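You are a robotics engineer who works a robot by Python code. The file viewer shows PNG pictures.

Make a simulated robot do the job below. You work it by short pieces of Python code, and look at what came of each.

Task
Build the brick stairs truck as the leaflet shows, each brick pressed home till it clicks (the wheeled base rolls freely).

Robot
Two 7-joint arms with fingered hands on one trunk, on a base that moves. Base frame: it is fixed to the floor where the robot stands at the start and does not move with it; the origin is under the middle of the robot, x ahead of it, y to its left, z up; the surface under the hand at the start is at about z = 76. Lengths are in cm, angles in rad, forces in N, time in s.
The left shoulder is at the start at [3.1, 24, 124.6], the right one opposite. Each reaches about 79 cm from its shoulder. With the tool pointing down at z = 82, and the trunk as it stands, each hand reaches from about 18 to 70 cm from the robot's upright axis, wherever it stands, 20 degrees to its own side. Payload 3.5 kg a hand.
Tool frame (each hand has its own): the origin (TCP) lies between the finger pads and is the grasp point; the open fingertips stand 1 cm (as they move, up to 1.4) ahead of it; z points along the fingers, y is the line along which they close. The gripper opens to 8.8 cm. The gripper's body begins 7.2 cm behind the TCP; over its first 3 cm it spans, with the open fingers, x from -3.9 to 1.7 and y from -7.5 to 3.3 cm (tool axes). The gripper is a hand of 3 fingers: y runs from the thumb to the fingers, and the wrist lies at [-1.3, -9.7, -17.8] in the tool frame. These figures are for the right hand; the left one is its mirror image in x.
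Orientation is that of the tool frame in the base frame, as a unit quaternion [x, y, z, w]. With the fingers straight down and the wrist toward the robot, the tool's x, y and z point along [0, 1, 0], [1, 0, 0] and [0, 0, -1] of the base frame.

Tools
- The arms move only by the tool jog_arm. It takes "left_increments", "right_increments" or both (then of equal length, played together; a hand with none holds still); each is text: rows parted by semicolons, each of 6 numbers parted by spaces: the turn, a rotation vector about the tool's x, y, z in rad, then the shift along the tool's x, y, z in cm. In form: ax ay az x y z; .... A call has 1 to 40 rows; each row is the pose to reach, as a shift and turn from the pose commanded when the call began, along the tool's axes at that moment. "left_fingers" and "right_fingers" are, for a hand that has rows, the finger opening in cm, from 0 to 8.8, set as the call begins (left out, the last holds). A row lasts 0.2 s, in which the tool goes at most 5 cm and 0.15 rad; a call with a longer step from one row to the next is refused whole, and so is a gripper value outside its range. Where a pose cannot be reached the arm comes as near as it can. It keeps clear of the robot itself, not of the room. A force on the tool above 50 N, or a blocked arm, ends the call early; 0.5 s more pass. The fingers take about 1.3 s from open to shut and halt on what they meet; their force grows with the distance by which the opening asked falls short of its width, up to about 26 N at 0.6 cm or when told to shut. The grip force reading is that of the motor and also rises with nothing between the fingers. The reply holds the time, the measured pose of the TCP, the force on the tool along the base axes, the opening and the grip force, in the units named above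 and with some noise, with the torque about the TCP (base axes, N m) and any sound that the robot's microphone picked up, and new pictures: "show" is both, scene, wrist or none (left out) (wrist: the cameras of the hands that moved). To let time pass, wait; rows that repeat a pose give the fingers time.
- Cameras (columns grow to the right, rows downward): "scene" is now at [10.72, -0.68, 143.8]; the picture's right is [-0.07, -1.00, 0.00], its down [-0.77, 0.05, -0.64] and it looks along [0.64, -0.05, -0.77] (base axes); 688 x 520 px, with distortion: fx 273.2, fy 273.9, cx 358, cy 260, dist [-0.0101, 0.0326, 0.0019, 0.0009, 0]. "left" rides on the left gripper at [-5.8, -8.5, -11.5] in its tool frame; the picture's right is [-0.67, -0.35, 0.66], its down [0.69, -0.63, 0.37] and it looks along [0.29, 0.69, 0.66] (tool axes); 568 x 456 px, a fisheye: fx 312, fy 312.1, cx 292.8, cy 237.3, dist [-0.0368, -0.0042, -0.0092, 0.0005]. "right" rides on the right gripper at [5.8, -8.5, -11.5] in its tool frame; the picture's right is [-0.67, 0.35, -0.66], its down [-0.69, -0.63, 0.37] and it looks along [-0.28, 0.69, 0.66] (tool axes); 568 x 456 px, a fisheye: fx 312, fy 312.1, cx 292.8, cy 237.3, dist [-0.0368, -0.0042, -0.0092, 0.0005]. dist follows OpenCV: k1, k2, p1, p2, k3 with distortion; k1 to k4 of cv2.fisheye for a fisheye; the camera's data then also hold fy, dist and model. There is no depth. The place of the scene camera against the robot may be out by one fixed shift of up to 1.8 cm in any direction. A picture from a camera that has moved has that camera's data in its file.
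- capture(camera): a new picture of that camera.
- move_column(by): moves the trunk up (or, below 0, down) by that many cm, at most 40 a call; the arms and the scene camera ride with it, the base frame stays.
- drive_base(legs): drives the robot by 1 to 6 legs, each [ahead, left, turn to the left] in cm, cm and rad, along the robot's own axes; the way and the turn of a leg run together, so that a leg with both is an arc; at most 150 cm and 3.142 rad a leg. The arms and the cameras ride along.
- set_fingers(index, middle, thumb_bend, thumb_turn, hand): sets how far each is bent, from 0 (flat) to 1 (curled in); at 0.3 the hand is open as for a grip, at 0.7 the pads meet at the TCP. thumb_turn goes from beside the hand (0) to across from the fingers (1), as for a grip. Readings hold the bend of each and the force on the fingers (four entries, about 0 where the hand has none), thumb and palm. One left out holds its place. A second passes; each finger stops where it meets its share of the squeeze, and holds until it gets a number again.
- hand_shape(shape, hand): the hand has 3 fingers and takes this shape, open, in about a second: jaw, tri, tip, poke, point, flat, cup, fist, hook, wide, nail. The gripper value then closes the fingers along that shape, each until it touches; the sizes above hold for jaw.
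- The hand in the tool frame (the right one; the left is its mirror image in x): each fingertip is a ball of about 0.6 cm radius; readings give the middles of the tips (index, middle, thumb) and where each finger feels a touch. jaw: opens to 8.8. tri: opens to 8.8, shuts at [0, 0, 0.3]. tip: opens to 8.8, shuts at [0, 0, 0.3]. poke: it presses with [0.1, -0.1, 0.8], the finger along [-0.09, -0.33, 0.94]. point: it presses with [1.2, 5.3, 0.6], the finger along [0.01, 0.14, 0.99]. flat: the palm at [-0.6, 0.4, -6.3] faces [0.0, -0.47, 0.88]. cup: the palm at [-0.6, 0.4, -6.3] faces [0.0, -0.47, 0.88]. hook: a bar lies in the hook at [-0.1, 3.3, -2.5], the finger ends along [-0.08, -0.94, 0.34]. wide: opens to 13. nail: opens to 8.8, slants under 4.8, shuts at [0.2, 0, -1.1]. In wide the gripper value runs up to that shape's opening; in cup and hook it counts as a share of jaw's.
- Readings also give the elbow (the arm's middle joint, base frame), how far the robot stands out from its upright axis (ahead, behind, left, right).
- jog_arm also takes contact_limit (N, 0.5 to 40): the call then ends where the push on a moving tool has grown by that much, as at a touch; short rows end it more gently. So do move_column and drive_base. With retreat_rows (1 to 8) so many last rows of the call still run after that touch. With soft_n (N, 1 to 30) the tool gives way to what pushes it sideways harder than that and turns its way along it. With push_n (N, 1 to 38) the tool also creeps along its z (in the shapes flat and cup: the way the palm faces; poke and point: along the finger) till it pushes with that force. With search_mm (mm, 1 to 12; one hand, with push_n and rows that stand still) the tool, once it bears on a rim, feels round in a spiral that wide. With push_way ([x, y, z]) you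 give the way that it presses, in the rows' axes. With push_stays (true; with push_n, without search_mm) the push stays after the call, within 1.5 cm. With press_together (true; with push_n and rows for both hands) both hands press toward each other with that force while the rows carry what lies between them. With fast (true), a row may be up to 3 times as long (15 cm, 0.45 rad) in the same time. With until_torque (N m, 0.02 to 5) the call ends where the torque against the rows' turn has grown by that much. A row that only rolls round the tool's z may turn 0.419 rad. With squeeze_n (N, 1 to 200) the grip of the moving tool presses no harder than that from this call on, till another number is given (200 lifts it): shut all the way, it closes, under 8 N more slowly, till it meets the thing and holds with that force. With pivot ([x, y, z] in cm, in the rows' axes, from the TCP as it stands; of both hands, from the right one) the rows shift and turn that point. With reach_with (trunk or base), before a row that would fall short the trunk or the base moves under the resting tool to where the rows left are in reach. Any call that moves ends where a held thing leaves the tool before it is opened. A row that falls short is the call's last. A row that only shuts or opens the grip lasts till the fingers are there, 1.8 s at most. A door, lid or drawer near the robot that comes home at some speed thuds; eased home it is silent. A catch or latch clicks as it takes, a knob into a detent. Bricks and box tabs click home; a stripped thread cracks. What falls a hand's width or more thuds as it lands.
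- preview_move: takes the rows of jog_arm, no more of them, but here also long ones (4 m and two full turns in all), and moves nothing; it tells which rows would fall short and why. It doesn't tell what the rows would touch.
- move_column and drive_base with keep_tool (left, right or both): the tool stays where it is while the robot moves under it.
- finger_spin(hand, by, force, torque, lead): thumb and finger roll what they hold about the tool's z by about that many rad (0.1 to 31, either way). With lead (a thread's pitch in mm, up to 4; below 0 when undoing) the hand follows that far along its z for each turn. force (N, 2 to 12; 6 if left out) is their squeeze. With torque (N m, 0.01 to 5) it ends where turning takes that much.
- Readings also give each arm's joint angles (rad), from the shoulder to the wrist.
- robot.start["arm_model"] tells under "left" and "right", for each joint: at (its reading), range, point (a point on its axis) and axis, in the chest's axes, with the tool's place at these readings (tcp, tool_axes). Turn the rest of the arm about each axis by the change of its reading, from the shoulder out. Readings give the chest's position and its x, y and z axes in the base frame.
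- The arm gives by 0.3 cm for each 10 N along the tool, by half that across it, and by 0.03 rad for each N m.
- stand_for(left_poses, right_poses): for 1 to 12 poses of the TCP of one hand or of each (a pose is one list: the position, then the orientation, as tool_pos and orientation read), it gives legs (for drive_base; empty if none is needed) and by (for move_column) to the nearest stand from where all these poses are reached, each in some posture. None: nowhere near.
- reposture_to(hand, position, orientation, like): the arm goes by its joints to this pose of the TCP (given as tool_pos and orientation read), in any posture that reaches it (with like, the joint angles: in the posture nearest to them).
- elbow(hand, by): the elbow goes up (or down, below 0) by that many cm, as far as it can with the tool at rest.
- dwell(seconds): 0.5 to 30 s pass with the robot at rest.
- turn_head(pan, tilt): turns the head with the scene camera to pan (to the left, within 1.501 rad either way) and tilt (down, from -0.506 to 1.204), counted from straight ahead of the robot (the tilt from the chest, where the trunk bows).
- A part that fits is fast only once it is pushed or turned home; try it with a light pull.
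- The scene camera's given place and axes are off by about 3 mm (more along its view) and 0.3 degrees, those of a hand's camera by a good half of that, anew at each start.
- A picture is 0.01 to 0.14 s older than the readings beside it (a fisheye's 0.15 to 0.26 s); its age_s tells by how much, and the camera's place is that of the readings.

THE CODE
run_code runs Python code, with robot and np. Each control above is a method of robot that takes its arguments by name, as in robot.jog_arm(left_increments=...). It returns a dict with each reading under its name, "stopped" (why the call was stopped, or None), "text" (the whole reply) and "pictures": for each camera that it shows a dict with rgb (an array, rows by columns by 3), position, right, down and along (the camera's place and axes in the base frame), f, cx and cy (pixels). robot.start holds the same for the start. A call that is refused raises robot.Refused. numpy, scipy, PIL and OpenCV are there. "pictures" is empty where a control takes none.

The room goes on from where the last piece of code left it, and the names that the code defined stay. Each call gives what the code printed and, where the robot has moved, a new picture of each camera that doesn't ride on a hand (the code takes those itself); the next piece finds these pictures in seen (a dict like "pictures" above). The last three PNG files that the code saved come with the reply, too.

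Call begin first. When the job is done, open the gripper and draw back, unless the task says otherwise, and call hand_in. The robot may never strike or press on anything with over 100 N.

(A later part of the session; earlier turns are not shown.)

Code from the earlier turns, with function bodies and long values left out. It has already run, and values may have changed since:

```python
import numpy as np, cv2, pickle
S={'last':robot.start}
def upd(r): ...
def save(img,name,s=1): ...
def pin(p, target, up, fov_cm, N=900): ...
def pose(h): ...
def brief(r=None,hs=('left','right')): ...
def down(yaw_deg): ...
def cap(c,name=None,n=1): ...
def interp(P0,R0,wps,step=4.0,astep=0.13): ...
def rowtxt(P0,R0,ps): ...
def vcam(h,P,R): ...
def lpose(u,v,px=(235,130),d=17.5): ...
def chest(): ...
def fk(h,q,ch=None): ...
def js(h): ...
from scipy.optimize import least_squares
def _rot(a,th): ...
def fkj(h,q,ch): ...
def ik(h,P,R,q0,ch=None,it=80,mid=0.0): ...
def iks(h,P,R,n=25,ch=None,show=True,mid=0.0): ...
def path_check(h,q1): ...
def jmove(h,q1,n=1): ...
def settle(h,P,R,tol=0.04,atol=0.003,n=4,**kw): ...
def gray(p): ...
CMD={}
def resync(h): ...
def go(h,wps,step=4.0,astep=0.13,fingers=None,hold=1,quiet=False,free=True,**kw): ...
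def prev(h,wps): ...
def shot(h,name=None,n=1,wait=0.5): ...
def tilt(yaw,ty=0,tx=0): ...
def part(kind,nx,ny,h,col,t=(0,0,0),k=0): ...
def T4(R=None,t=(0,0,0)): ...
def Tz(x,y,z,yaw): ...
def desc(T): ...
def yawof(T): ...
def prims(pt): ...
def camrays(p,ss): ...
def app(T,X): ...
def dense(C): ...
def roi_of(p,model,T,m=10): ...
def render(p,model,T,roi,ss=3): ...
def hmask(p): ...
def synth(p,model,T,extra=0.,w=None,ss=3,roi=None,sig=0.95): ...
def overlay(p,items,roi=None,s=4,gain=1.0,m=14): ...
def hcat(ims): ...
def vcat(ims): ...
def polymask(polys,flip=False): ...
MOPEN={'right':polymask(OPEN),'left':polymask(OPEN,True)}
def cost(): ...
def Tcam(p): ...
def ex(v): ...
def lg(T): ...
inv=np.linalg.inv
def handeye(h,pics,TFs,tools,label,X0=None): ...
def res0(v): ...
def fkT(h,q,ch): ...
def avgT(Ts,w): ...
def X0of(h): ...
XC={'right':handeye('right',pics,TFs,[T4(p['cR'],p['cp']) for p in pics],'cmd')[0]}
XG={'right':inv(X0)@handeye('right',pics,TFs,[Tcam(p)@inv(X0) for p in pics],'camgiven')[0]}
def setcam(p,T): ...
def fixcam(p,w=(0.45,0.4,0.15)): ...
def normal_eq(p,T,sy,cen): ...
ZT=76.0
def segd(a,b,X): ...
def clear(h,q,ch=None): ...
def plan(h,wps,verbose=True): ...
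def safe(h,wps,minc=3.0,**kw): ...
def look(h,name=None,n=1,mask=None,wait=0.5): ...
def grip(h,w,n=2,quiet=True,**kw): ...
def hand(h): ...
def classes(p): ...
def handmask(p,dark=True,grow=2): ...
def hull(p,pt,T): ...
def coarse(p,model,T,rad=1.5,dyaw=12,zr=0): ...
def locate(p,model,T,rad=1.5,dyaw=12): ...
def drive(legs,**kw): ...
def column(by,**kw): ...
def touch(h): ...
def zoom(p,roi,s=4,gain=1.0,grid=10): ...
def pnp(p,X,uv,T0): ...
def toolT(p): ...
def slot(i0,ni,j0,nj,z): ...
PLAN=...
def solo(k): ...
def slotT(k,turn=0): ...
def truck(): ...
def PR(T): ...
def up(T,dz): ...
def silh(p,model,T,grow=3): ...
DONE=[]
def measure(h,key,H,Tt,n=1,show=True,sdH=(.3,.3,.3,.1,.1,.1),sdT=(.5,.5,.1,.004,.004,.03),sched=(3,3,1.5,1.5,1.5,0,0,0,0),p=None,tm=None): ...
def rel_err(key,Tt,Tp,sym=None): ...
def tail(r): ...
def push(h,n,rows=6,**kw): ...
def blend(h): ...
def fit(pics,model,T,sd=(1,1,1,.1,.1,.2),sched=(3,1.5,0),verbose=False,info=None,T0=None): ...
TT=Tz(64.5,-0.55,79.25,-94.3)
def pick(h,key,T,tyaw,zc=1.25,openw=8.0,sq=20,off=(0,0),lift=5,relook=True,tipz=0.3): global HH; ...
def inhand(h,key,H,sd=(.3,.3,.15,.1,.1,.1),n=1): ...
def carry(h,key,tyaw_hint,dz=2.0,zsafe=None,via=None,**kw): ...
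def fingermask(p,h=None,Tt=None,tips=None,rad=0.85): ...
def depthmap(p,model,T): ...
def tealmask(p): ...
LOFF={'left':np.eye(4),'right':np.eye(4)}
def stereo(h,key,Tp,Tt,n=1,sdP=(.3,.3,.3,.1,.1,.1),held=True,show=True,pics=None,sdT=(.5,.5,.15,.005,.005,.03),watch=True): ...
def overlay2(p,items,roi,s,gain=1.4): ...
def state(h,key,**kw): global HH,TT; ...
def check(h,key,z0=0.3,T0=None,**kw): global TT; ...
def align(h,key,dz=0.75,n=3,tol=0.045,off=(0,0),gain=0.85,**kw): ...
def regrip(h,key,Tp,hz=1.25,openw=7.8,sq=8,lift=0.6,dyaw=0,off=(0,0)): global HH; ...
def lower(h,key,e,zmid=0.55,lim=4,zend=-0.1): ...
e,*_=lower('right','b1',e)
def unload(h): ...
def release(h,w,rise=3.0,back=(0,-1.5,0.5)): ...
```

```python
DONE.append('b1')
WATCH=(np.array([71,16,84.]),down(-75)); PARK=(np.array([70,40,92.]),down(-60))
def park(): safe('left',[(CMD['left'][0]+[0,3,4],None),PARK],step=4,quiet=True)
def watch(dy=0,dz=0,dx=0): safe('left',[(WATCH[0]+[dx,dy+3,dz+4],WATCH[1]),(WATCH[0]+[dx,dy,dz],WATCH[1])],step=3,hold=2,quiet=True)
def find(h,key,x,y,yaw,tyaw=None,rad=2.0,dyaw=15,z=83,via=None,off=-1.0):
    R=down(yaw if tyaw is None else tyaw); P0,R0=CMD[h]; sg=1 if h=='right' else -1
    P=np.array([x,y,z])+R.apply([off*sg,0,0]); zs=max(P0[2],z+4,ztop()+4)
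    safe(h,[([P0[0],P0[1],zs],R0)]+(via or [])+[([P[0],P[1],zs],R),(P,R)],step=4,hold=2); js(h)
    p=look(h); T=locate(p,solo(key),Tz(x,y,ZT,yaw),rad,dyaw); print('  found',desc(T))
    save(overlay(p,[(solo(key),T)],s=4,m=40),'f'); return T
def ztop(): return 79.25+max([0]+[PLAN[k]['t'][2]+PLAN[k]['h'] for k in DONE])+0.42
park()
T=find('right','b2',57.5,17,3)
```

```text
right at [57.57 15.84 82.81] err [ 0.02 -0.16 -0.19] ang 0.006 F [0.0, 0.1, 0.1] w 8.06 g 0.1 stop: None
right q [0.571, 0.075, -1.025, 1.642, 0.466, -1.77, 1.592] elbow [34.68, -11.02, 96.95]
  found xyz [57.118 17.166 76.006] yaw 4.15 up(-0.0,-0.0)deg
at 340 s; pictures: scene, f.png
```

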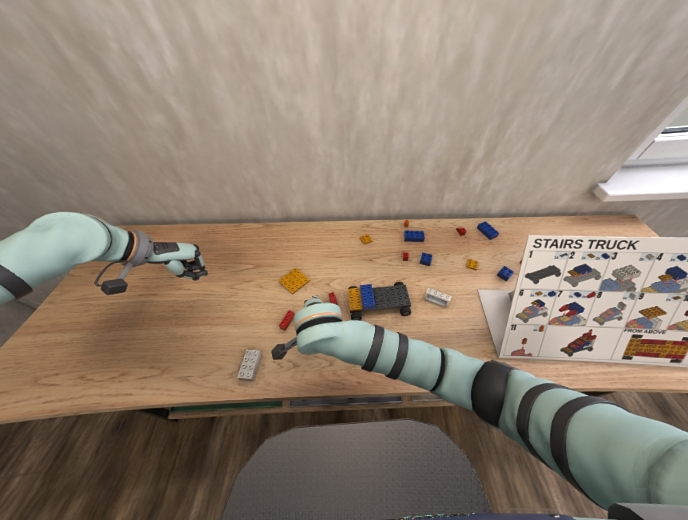

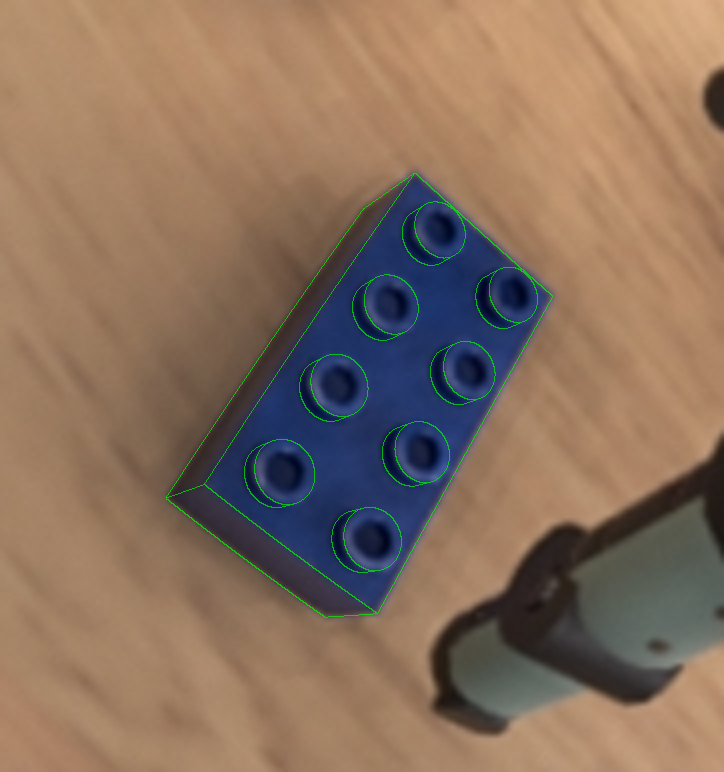

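```python
HH=pick('right','b2',T,yawof(T),zc=1.05,sq=8,lift=4)
carry('right','b2',-5,dz=2.8)
watch(dy=-1)
e=align('right','b2',dz=2.6,off=(0.25,0),n=1,tol=0.1)
```

```text
right at [57.37 17.22 79.59] err [ 0.25  0.05 -0.33] ang 0.005 F [0.2, 0.0, 0.1] w 8.06 g 0.2 stop: None
  relook xyz [57.238 17.223 75.997] yaw 4.29 up(0.0,-0.0)deg
right at [57.29 17.34 77.54] err [-0.04  0.18  0.19] ang 0.004 F [0.6, -0.1, 0.5] w 8.06 g 0.0 stop: None
right jaw w 6.59 g 7.4 tips [[0.53, 4.06, 0.45], [-1.0, 3.74, 0.32], [0.13, -3.39, 0.29]] bend [0.38, 0.42, 0.42, 0.99] ff [0.5, 4.9, 0.0, 0.0, 5.6, 0.0] F [0.3, 0.2, 0.1]
   touch [[0.64, 3.43, -0.19], [-0.93, 3.39, 0.37], [-0.05, -2.99, 0.28]] pos [57.28 17.34 77.54]
right at [57.2  17.31 81.46] err [-0.11  0.06  0.02] ang 0.002 F [0.2, 0.7, 0.4] w 6.55 g 8.2 stop: None
right jaw w 6.55 g 8.2 tips [[0.53, 4.06, 0.45], [-1.0, 3.74, 0.32], [0.05, -3.42, 0.24]] bend [0.38, 0.42, 0.42, 0.99] ff [0.7, 4.4, 0.0, 0.0, 5.0, 0.0] F [0.2, 0.7, 0.4]
   touch [[0.59, 3.4, -0.18], [-0.89, 3.32, 0.29], [-0.02, -3.01, 0.2]] pos [57.2  17.31 81.46]
  in hand [-0.201  0.248  1.532] expected [-0.023 -0.07   1.448] rot [-1.1 -0.1  4.4]
right at [64.11 -0.65 83.76] err [-0.28  0.03  0.14] ang 0.010 F [0.0, -0.2, -0.3] w 6.5 g 7.6 stop: None
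right jaw w 6.5 g 7.6 tips [[0.4, 3.93, 0.62], [-0.84, 3.63, 0.39], [-0.01, -3.53, 0.29]] bend [0.37, 0.43, 0.44, 0.99] ff [1.9, 5.1, 0.0, 0.0, 6.9, 0.0] F [0.0, -0.2, -0.3]
  now [ 0.075 -0.332  3.08 ] yaw -0.36 tilt [-0.1  1. ] | H [-0.13  0.12  1.44] | truck [64.62 -0.86 79.22] -94.0 reg [ 0.02 -0.12 -0.02] F [-0.48, 0.4, 0.06]
  now [0.12  0.068 2.601] yaw -0.03 tilt [0.1 0.1] | H [-0.13  0.12  1.45] | truck [64.59 -0.83 79.2 ] -94.0 reg [ 0.03 -0.02  0.03] F [0.16, 0.29, 0.13]
at 354 s; pictures: scene, h.png, m.png
```

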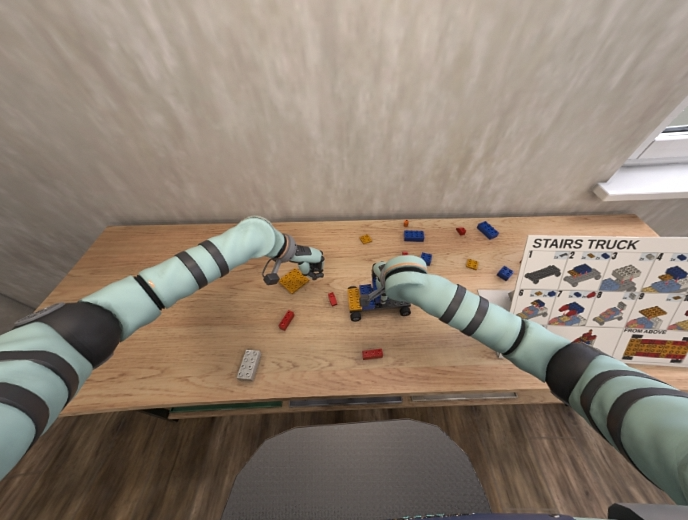

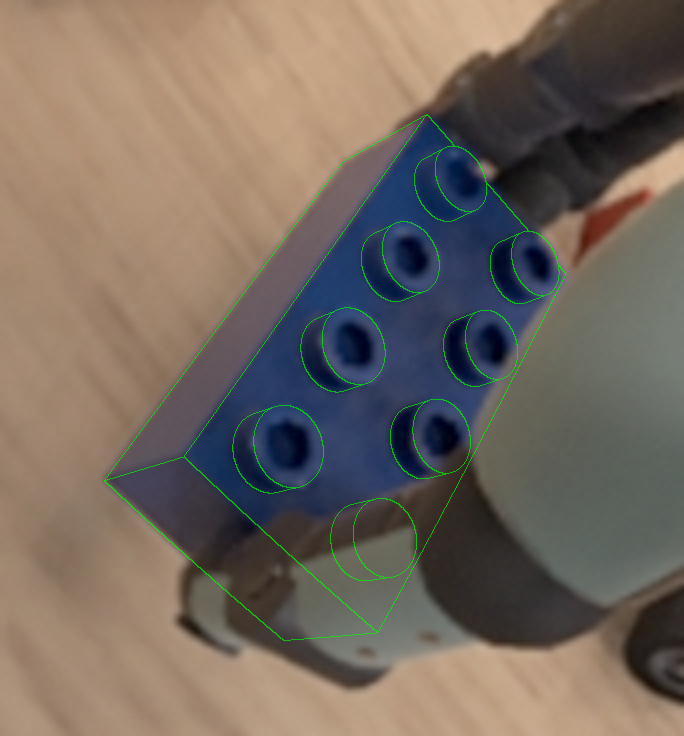

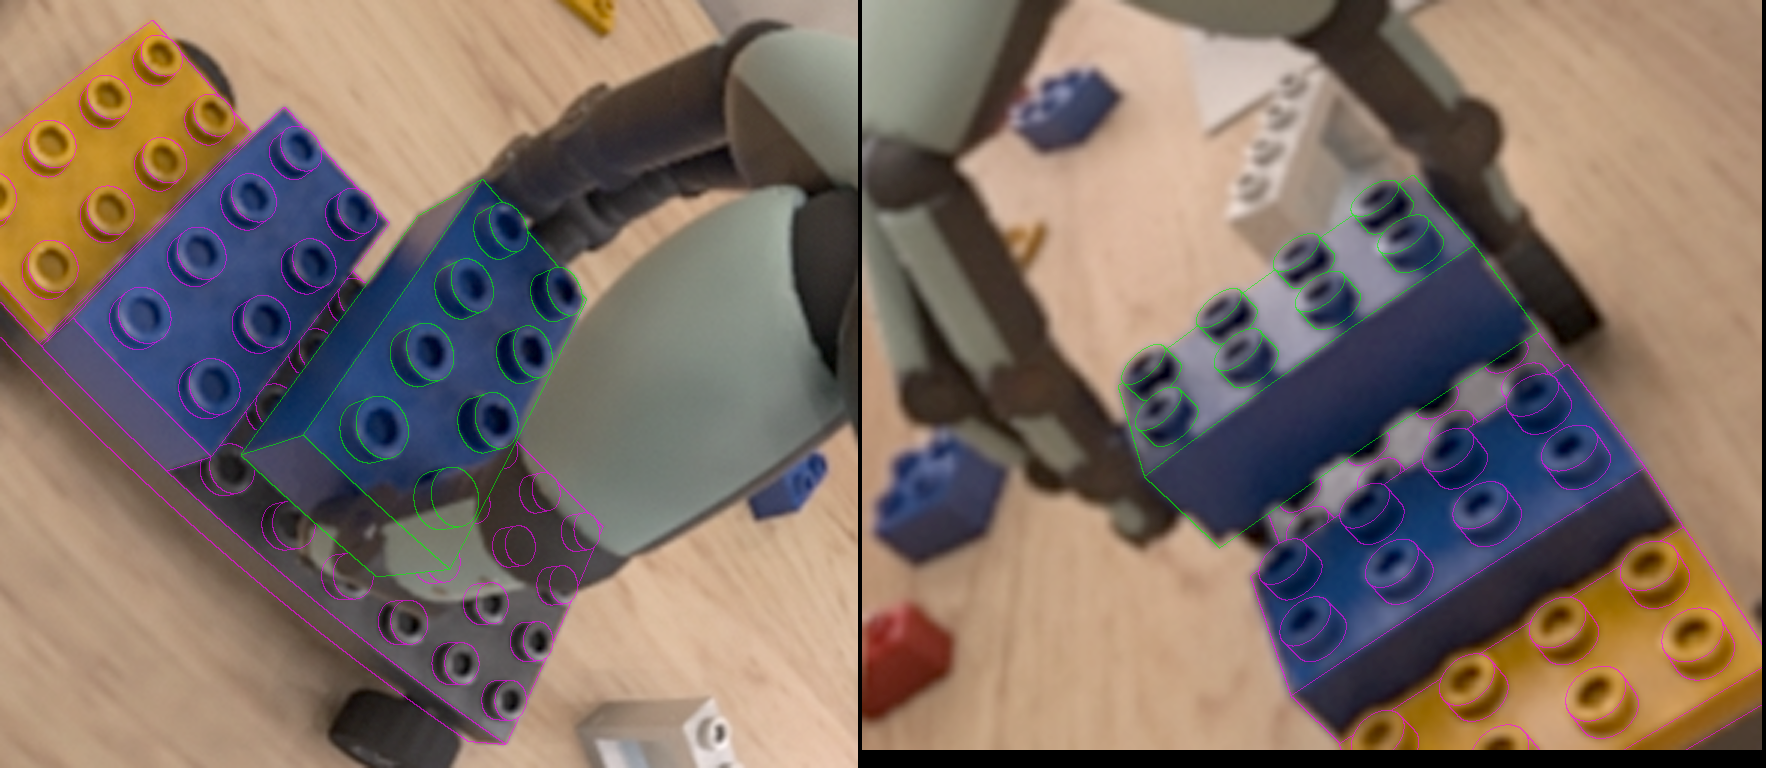

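```python
def descend(h,e,dz,off=(0,0)):
    P,R=CMD[h]; P1=P+TT[:3,:3]@np.r_[np.array(off)-e[:2],0]
    r=go(h,[(P1,R),(P1+[0,0,dz-e[2]],R)],step=0.3,contact_limit=3,hold=2,quiet=True)
    if r['stopped']: raise RuntimeError('touch while descending')
def press(h,steps=(0.9,0.35,0.35,0.3),sq=22,lim=32):
    for d in steps:
        P,R=CMD[h]; n=int(np.ceil(d/0.15)); v=R.inv().apply([0,0,-d])
        rows=';'.join('0 0 0 %.3f %.3f %.3f'%tuple(v*min(1,(i+1)/n)) for i in range(n+1))
        kw=dict(squeeze_n=sq) if sq else {}
        r=upd(robot.jog_arm(**{h+'_increments':rows},contact_limit=lim,**kw)); CMD[h]=(P+[0,0,-d],R)
        print('  press',d,'z',r[h+'_tool_pos'][2],'F',r[h+'_ft_force'],'w',r[h+'_width'],r.get('heard'),r['stopped'])
        if r.get('heard') or r['stopped']: break
    return r.get('heard')
descend('right',e,0.85,(0.17,0))
e=align('right','b2',dz=0.8,off=(0.1,0),n=2,tol=0.06)
e,a,tl,*_=lower('right','b2',e)
if abs(e[2]-0.32)<0.07 and np.abs(e[:2]).max()<0.08: print(press('right'))
```

```text
now [ 0.136 -0.036  0.81 ] yaw 0.12 tilt [-0.1  0.1] | H [-0.13  0.13  1.46] | truck [64.65 -0.9  79.19] -94.0 reg [-0.05  0.12  0.05] F [-0.02, 0.11, 0.31]
right at [64.43 -0.76 80.99] err [-0.12  0.03  0.46] ang 0.004 F [1.1, -1.3, 0.6] w 6.15 g 8.0 stop: stopped in row 11 (right hand): the force on the tool changed by as much as was asked; the commanded pose now lies on the row's line, as far along as the tool got
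  now [0.066 0.053 0.409] yaw 0.26 tilt [0.3 0.1] | H [-0.12  0.12  1.4 ] | truck [64.51 -0.81 79.24] -94.1 reg [ 0.14 -0.11 -0.03] F [0.67, 0.0, 1.35]
at 360 s; pictures: scene, m.png
```

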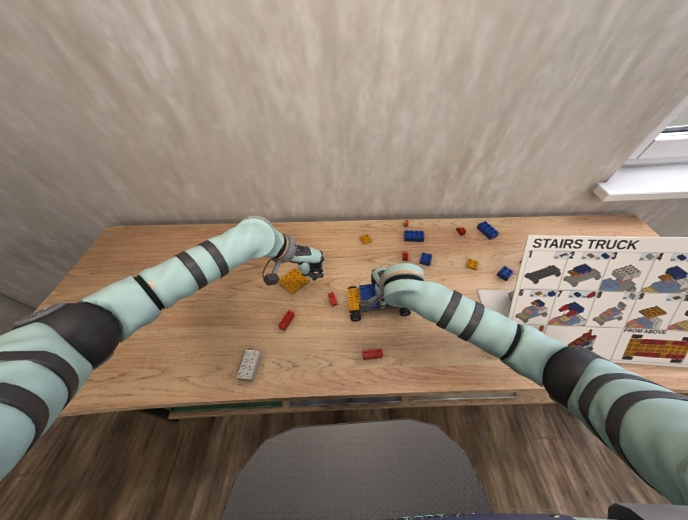

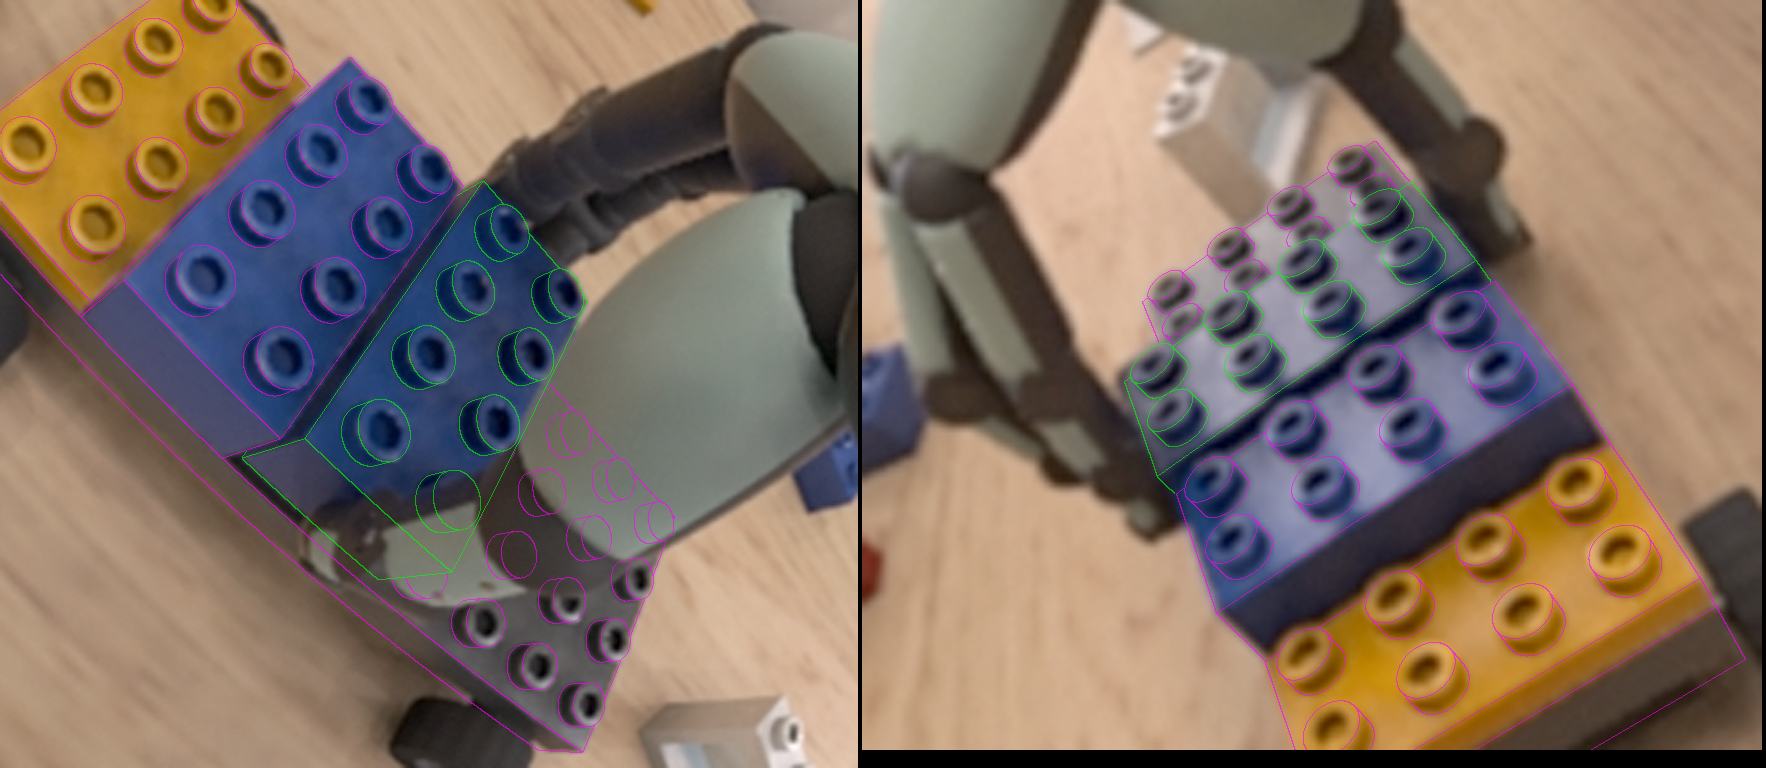

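```python
def nudge(h,key,e,lim=4,k=1.0):
    P,R=CMD[h]; P1=P-TT[:3,:3]@np.r_[e[:2]*k,0]
    r=go(h,[(P+[0,0,0.08],R),(P1+[0,0,0.08],R),(P1+[0,0,-0.4],R)],step=0.08,contact_limit=lim,hold=2,quiet=True)
    return state(h,key)
e,a,tl,*_=nudge('right','b2',e)
if abs(e[2]-0.31)<0.06 and np.abs(e[:2]).max()<0.07: print(press('right'))
```

```text
right at [64.44 -0.84 80.99] err [ 0.06 -0.15  0.4 ] ang 0.001 F [0.6, -0.9, 1.2] w 6.17 g 8.0 stop: stopped in row 9 (right hand): the force on the tool changed by as much as was asked; the commanded pose now lies on the row's line, as far along as the tool got
  now [0.008 0.004 0.33 ] yaw -0.08 tilt [ 0.2 -0.1] | H [-0.15  0.16  1.4 ] | truck [64.61 -0.91 79.26] -93.9 reg [-0.08  0.04 -0.02] F [0.25, 0.18, 1.59]
  press 0.9 z 80.76 F [-0.8, -0.5, 17.0] w 6.0 None None
  press 0.35 z 80.47 F [-1.9, 0.2, 16.6] w 5.82 None None
  press 0.35 z 80.38 F [-0.7, -0.7, 23.4] w 5.63 click None
click
at 366 s; pictures: scene, m.png
```

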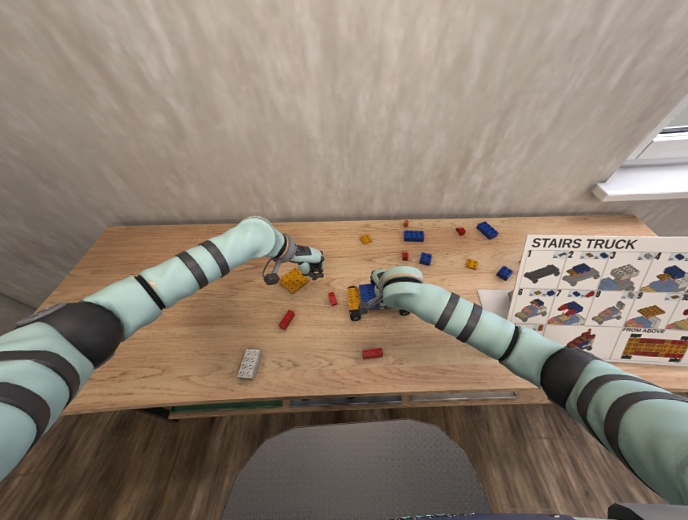

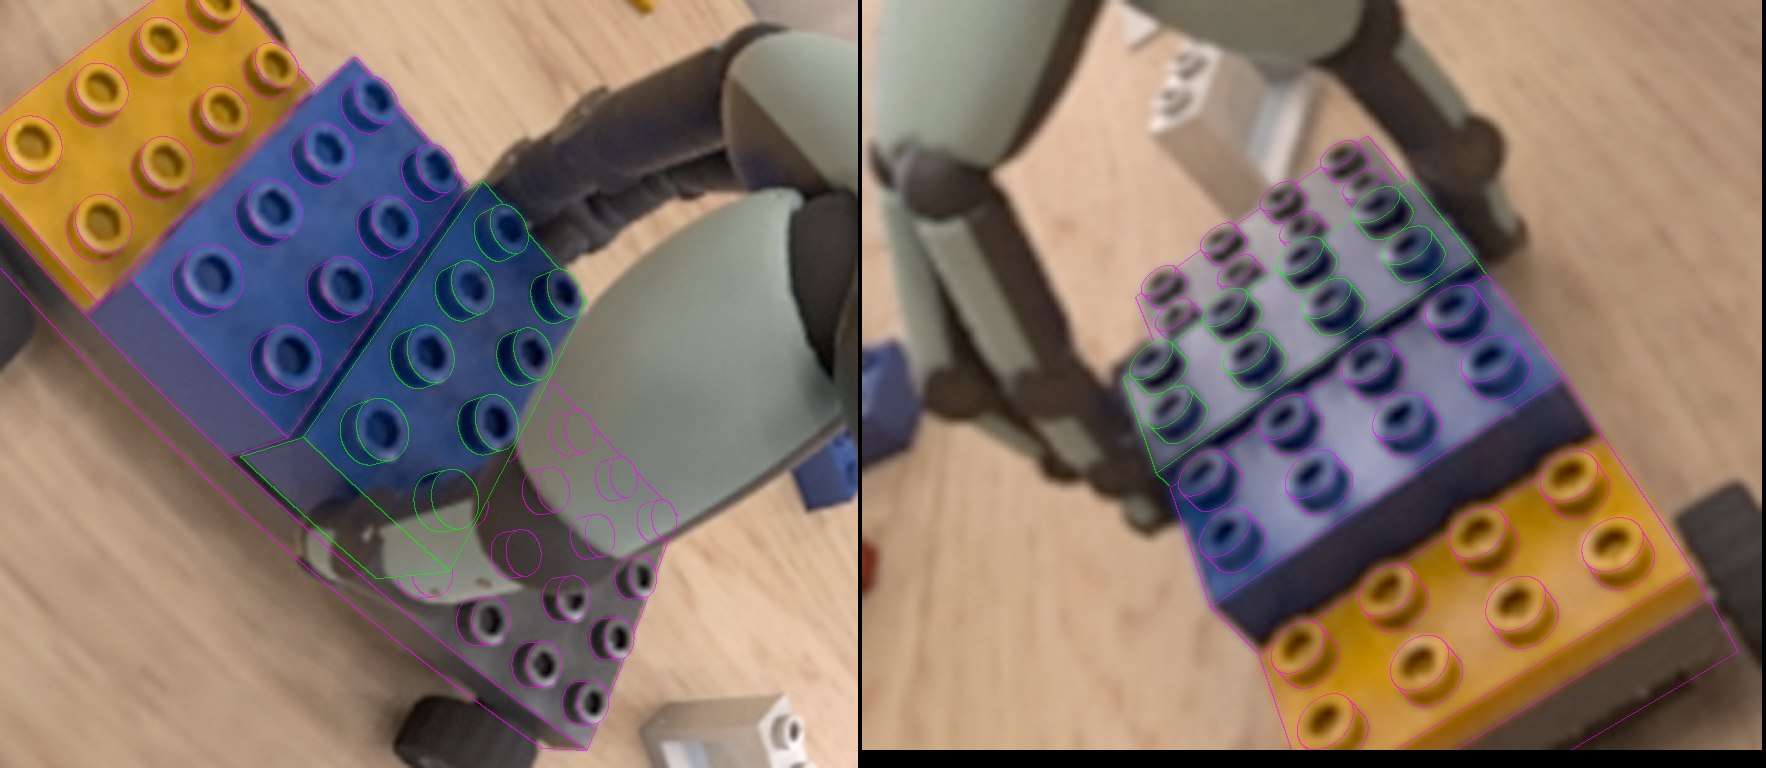

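```python
release('right',8.0,rise=3.0)
Tp=check('right','b2',z0=0.05); DONE.append('b2')
ps=cap('scene',None,2); WH=[part('brick',4,2,1.92,'white')]
T=coarse(ps,WH,Tz(55,32,76,-10),2,25); print(desc(T))
print(prev('right',[([55,20,88],down(0)),([55,32,83],down(-10)),([55,32,77.3],down(-10))]))
```

```text
check b2 [-0.002 -0.    -0.006] yaw 0.19 tilt [0.1 0.1] | truck xyz [64.613 -0.737 79.245] yaw -93.93 up(-0.2,0.2)deg reg [-0.01  0.05  0.03]
xyz [55.333 31.95  76.   ] yaw -12.08 up(0.0,0.0)deg
right hand would fall short: row 2, 3 (row 2: the arm would meet the robot's body; short by 2.8 cm and 0.035 rad; no clear posture reaches the last pose from here; it does with the base 0.0 cm ahead and 10.0 to the left; it does with the tool turned by [0.436, 0.297, 0.0] rad about the base axes; with reach_with the robot looks for a place from which the rows are in reach)
right fingertips at the last pose, as now bent (base frame): [[59.7, 31.8, 77.0], [59.4, 30.4, 76.9], [50.4, 32.9, 77.1]]
at 372 s; pictures: scene, m.png
```

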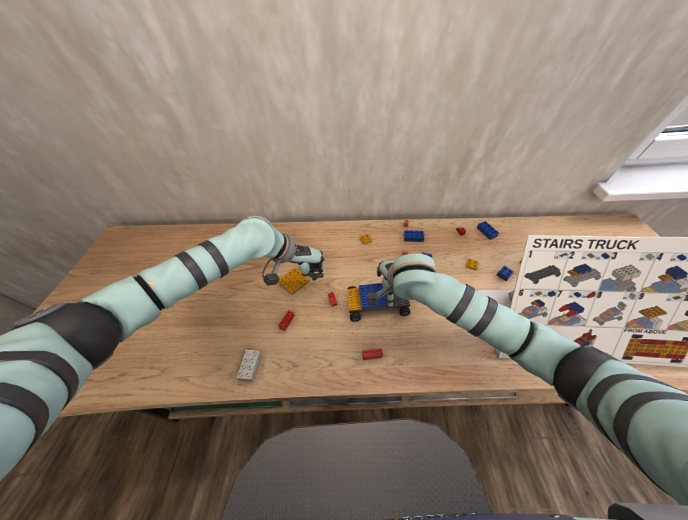

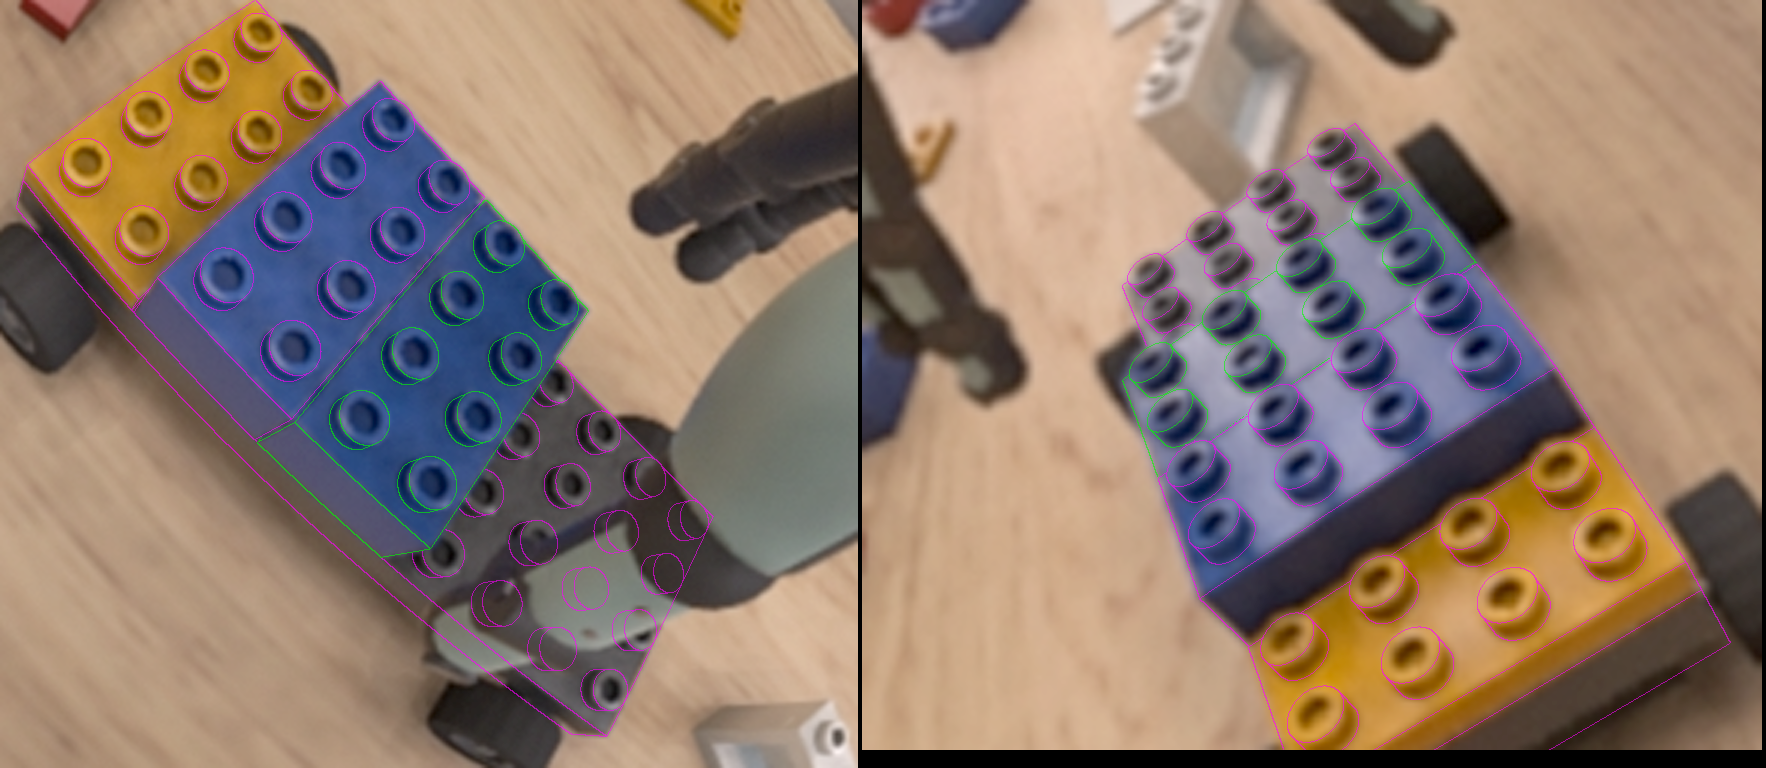

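```python
RPARK=(np.array([52,-16,93.]),down(-5))
safe('right',[(CMD['right'][0]+[0,-2,4],None),RPARK],step=4)
upd(robot.hand_shape(shape='jaw',hand='left')); grip('left',8.8,2)
cal=[([66,8,88],tilt(-40)),([65,7,87],tilt(-10)),([66,7,88],tilt(15)),([68,5,88],tilt(-65)),([66,7,89],tilt(-20,-18)),([65,7,89],tilt(-20,0,-18)),([65,9,89],tilt(-25,0,15)),([63,7,90],tilt(-10,12)),([65,9,94],tilt(-15))]
lp=[]
for i,(P,R) in enumerate(cal):
    try: safe('left',(P,R),quiet=True,hold=2)
    except RuntimeError as e: print(i,e); continue
    p=shot('left'); p['mask']=MOPEN['left']; lp.append(p)
LT=[fit(p,truck(),inv(LOFF['left'])@TT,sd=(1,1,1,.03,.03,.05),sched=(4,3,1.5,0)) for p in lp]
for T_ in LT: print(desc(T_))
X1=handeye('left',lp,LT,[T4(p['cR'],p['cp']) for p in lp],'cmd')[0]
X2=handeye('left',lp,LT,[T4(p['tR'],p['tp']) for p in lp],'read')[0]
X3=handeye('left',lp,LT,[Tcam(p)@inv(X0of('left')) for p in lp],'given')[0]
print(desc(TT))
```

```text
right at [ 52.08 -15.76  93.  ] err [0.08 0.24 0.  ] ang 0.006 F [-0.1, 0.5, -0.4] w 7.83 g 0.0 stop: None
xyz [64.136 -0.762 79.565] yaw -93.52 up(-0.4,-0.0)deg
xyz [64.178 -0.986 79.403] yaw -93.67 up(-0.4,0.0)deg
xyz [64.322 -1.24  79.324] yaw -93.74 up(-0.2,-0.1)deg
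xyz [64.193 -0.633 79.519] yaw -93.69 up(-0.3,0.0)deg
xyz [63.996 -0.935 79.321] yaw -93.60 up(-0.3,-0.0)deg
xyz [64.181 -0.828 79.511] yaw -93.56 up(-0.4,-0.0)deg
xyz [63.983 -0.941 79.378] yaw -93.67 up(-0.4,-0.0)deg
xyz [64.25  -1.011 79.449] yaw -93.70 up(-0.4,-0.1)deg
xyz [64.168 -0.955 79.306] yaw -93.74 up(-0.5,0.0)deg
cmd rms [0.027 0.077 0.083 0.03  0.032 0.022] cam [ -5.453  -8.124 -11.15 ] drot [-0.001  0.006 -0.003] obj [ 64.585  -0.767  78.947 -93.58 ]
read rms [0.035 0.052 0.048 0.016 0.018 0.016] cam [ -5.521  -8.092 -11.112] drot [-0.001  0.008  0.001] obj [ 64.507  -0.821  79.006 -93.796]
given rms [0.032 0.041 0.072 0.013 0.022 0.012] cam [ -5.464  -8.002 -11.167] drot [-0.002  0.007  0.001] obj [ 64.555  -0.823  79.036 -93.768]
xyz [64.613 -0.737 79.245] yaw -93.93 up(-0.2,0.2)deg
at 397 s; pictures: scene
```

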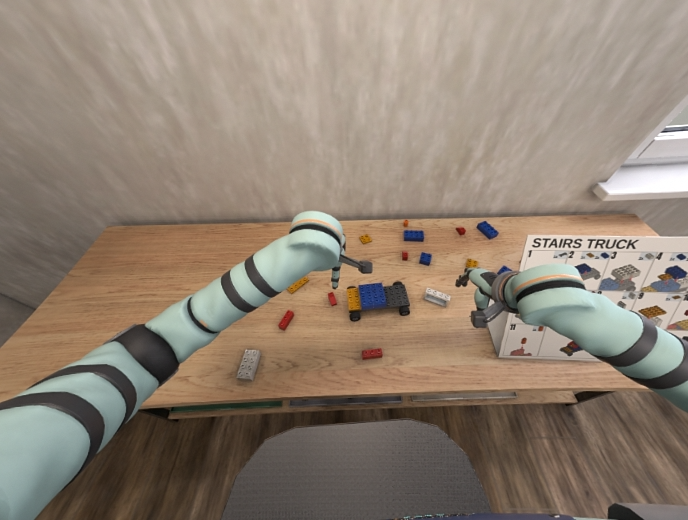

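```python
def handeye2(h,pics,TFs,tools,z):
    X0=X0of(h); CO=[inv(Tcam(p))@T for p,T in zip(pics,TFs)]
    def res(v):
        X=X0@ex(v[:6]); O=Tz(v[6],v[7],z,v[8])
        return np.concatenate([lg(inv(O)@Tt@X@co)*[1,1,1,10,10,10] for Tt,co in zip(tools,CO)])
    s=least_squares(res,np.r_[np.zeros(6),TFs[0][:2,3],yawof(TFs[0])]); X=X0@ex(s.x[:6]); print(res(s.x).reshape(-1,6).std(0),X[:3,3],s.x[3:]); return X
XC['left']=avgT([handeye2('left',lp,LT,[T4(p['cR'],p['cp']) for p in lp],79.22),handeye2('left',lp,LT,[T4(p['tR'],p['tp']) for p in lp],79.22)],[1,1])
XG['left']=inv(X0of('left'))@handeye2('left',lp,LT,[Tcam(p)@inv(X0of('left')) for p in lp],79.22)
LOFF['left']=np.eye(4)
T=find('left','w1',54.8,32,-12)
```

```text
[0.039 0.089 0.08  0.03  0.032 0.022] [ -5.449  -8.125 -11.417] [ -0.001   0.006  -0.004  64.585  -0.758 -93.53 ]
[0.033 0.066 0.049 0.016 0.018 0.016] [ -5.517  -8.093 -11.322] [ -0.001   0.008   0.     64.507  -0.813 -93.758]
[0.031 0.055 0.071 0.012 0.022 0.012] [ -5.462  -8.002 -11.347] [ -0.002   0.007   0.001  64.555  -0.816 -93.734]
left at [54.96 33.15 82.89] err [-0.05  0.17 -0.11] ang 0.004 F [-0.3, 0.0, -0.2] w 8.26 g 0.1 stop: None
left q [0.019, 0.916, -0.592, 2.231, 0.571, -1.319, 1.255] elbow [28.21, 59.33, 103.2]
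  found xyz [53.715 32.164 76.012] yaw -14.85 up(-0.0,-0.0)deg
at 401 s; pictures: scene, f.png
```

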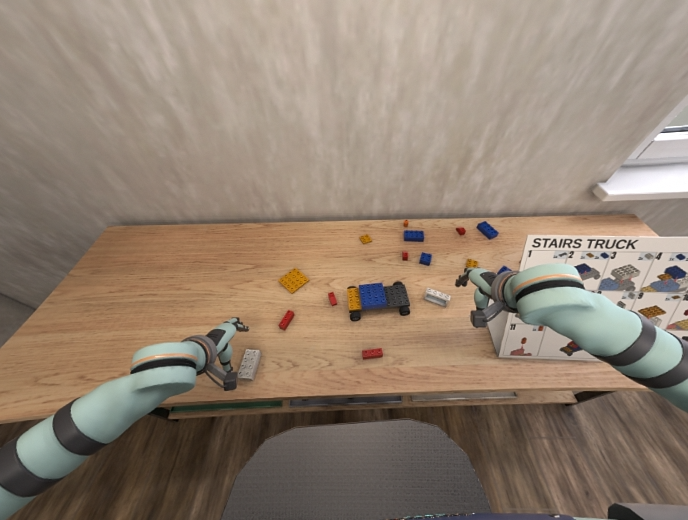

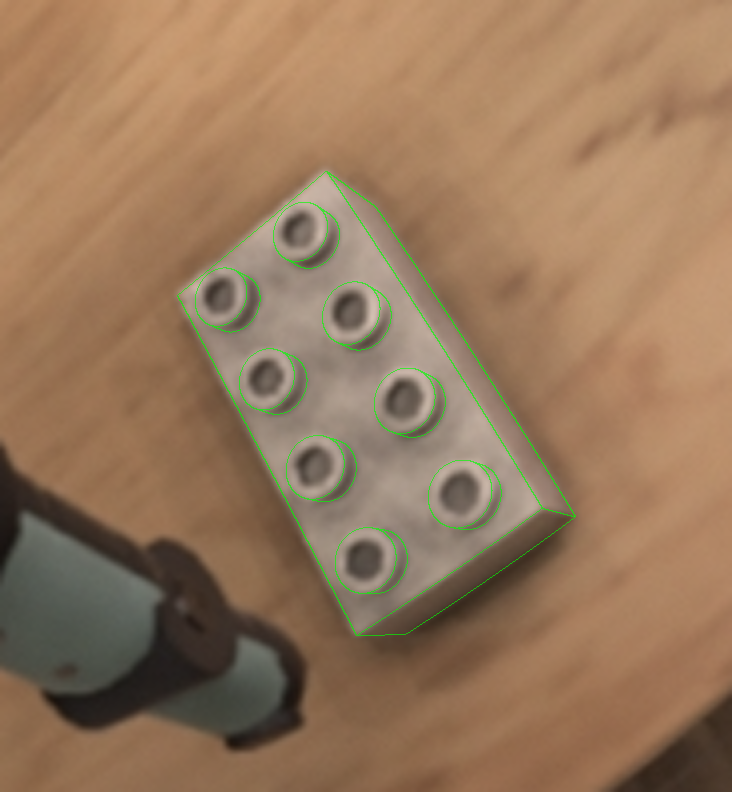

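```python
def putdown(h,key,x,y,tyaw,zs=84,openw=8.0,via=None,z=ZT):
    P0,R0=CMD[h]; R=down(tyaw)
    M=T4(R,[0,0,0])@HH; Tg=Tz(x,y,z,yawof(M)); P,R=PR(Tg@inv(HH))
    safe(h,[([P0[0],P0[1],max(zs,P0[2])],R0)]+(via or [])+[([P[0],P[1],zs],R),(P+[0,0,0.8],R)],step=2.5,astep=0.1,hold=2)
    r=go(h,(P+[0,0,-0.5],R),step=0.15,contact_limit=3,quiet=True); hand(h)
    grip(h,openw,3); P,R=CMD[h]
    go(h,(P+[0,0,5],R),step=1.2,hold=2,quiet=True)
    return Tg
HH=pick('left','w1',T,yawof(T),zc=1.0,sq=8,lift=3)
Tw=putdown('left','w1',56,12,0,zs=81.5)
upd(robot.hand_shape(shape='fist',hand='left')); park()
T=find('right','w1',56,12,0)
```

```text
left at [53.7  32.12 79.78] err [-0.01 -0.04 -0.14] ang 0.003 F [0.1, 0.6, -0.2] w 8.1 g 0.0 stop: None
  relook xyz [53.82 32.18 76.01] yaw -15.03 up(-0.0,0.0)deg
left at [53.74 32.15 77.36] err [-0.04 -0.04  0.06] ang 0.003 F [-0.5, 0.3, -1.0] w 8.07 g 0.0 stop: None
left jaw w 5.85 g 7.8 tips [[-0.53, 3.51, 0.27], [0.88, 3.67, 0.25], [0.05, -3.58, 0.27]] bend [0.43, 0.43, 0.44, 0.99] ff [4.8, 3.2, 0.0, 0.0, 7.8, 0.1] F [0.0, -1.0, 0.2]
   touch [[-0.42, 3.25, 0.33], [0.85, 3.21, 0.3], [0.03, -3.15, 0.22]] pos [53.75 32.14 77.37]
left at [53.84 32.07 80.3 ] err [ 0.06 -0.11 -0.01] ang 0.001 F [-0.3, 0.1, 0.2] w 5.85 g 8.2 stop: None
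left jaw w 5.85 g 8.2 tips [[-0.53, 3.51, 0.27], [0.88, 3.67, 0.25], [0.05, -3.58, 0.27]] bend [0.43, 0.43, 0.44, 0.99] ff [4.6, 3.4, 0.1, 0.1, 7.9, 0.0] F [-0.3, 0.1, 0.2]
   touch [[-0.58, 3.13, 0.3], [0.9, 3.01, 0.35], [-0.05, -3.14, 0.24]] pos [53.84 32.07 80.3 ]
  in hand [0.108 0.023 1.323] expected [0.009 0.044 1.297] rot [-0.7 -1.   0.2]
left at [55.95 11.89 78.06] err [-0.04  0.02 -0.06] ang 0.004 F [0.3, -0.4, 0.7] w 5.86 g 7.9 stop: None
left at [55.94 11.79 77.22] err [-0.05 -0.08  0.4 ] ang 0.004 F [1.2, -0.3, 1.2] w 5.82 g 7.8 stop: stopped in row 8 (left hand): the force on the tool changed by as much as was asked; the commanded pose now lies on the row's line, as far along as the tool got
left jaw w 5.82 g 7.8 tips [[-0.53, 3.51, 0.27], [0.87, 3.46, 0.28], [0.0, -3.53, 0.27]] bend [0.44, 0.43, 0.43, 0.99] ff [4.7, 3.3, 0.0, 0.1, 7.9, 0.0] F [1.2, -0.3, 1.2]
right at [55.93 11.12 83.33] err [-0.07  0.12  0.33] ang 0.004 F [-0.5, -0.3, -0.1] w 7.83 g 0.0 stop: None
right q [0.616, 0.274, -1.124, 1.833, 0.59, -1.848, 1.798] elbow [35.68, -16.9, 98.35]
  found xyz [55.885 11.936 76.005] yaw -0.15 up(-0.0,0.0)deg
at 424 s; pictures: scene, h.png, f.png
```

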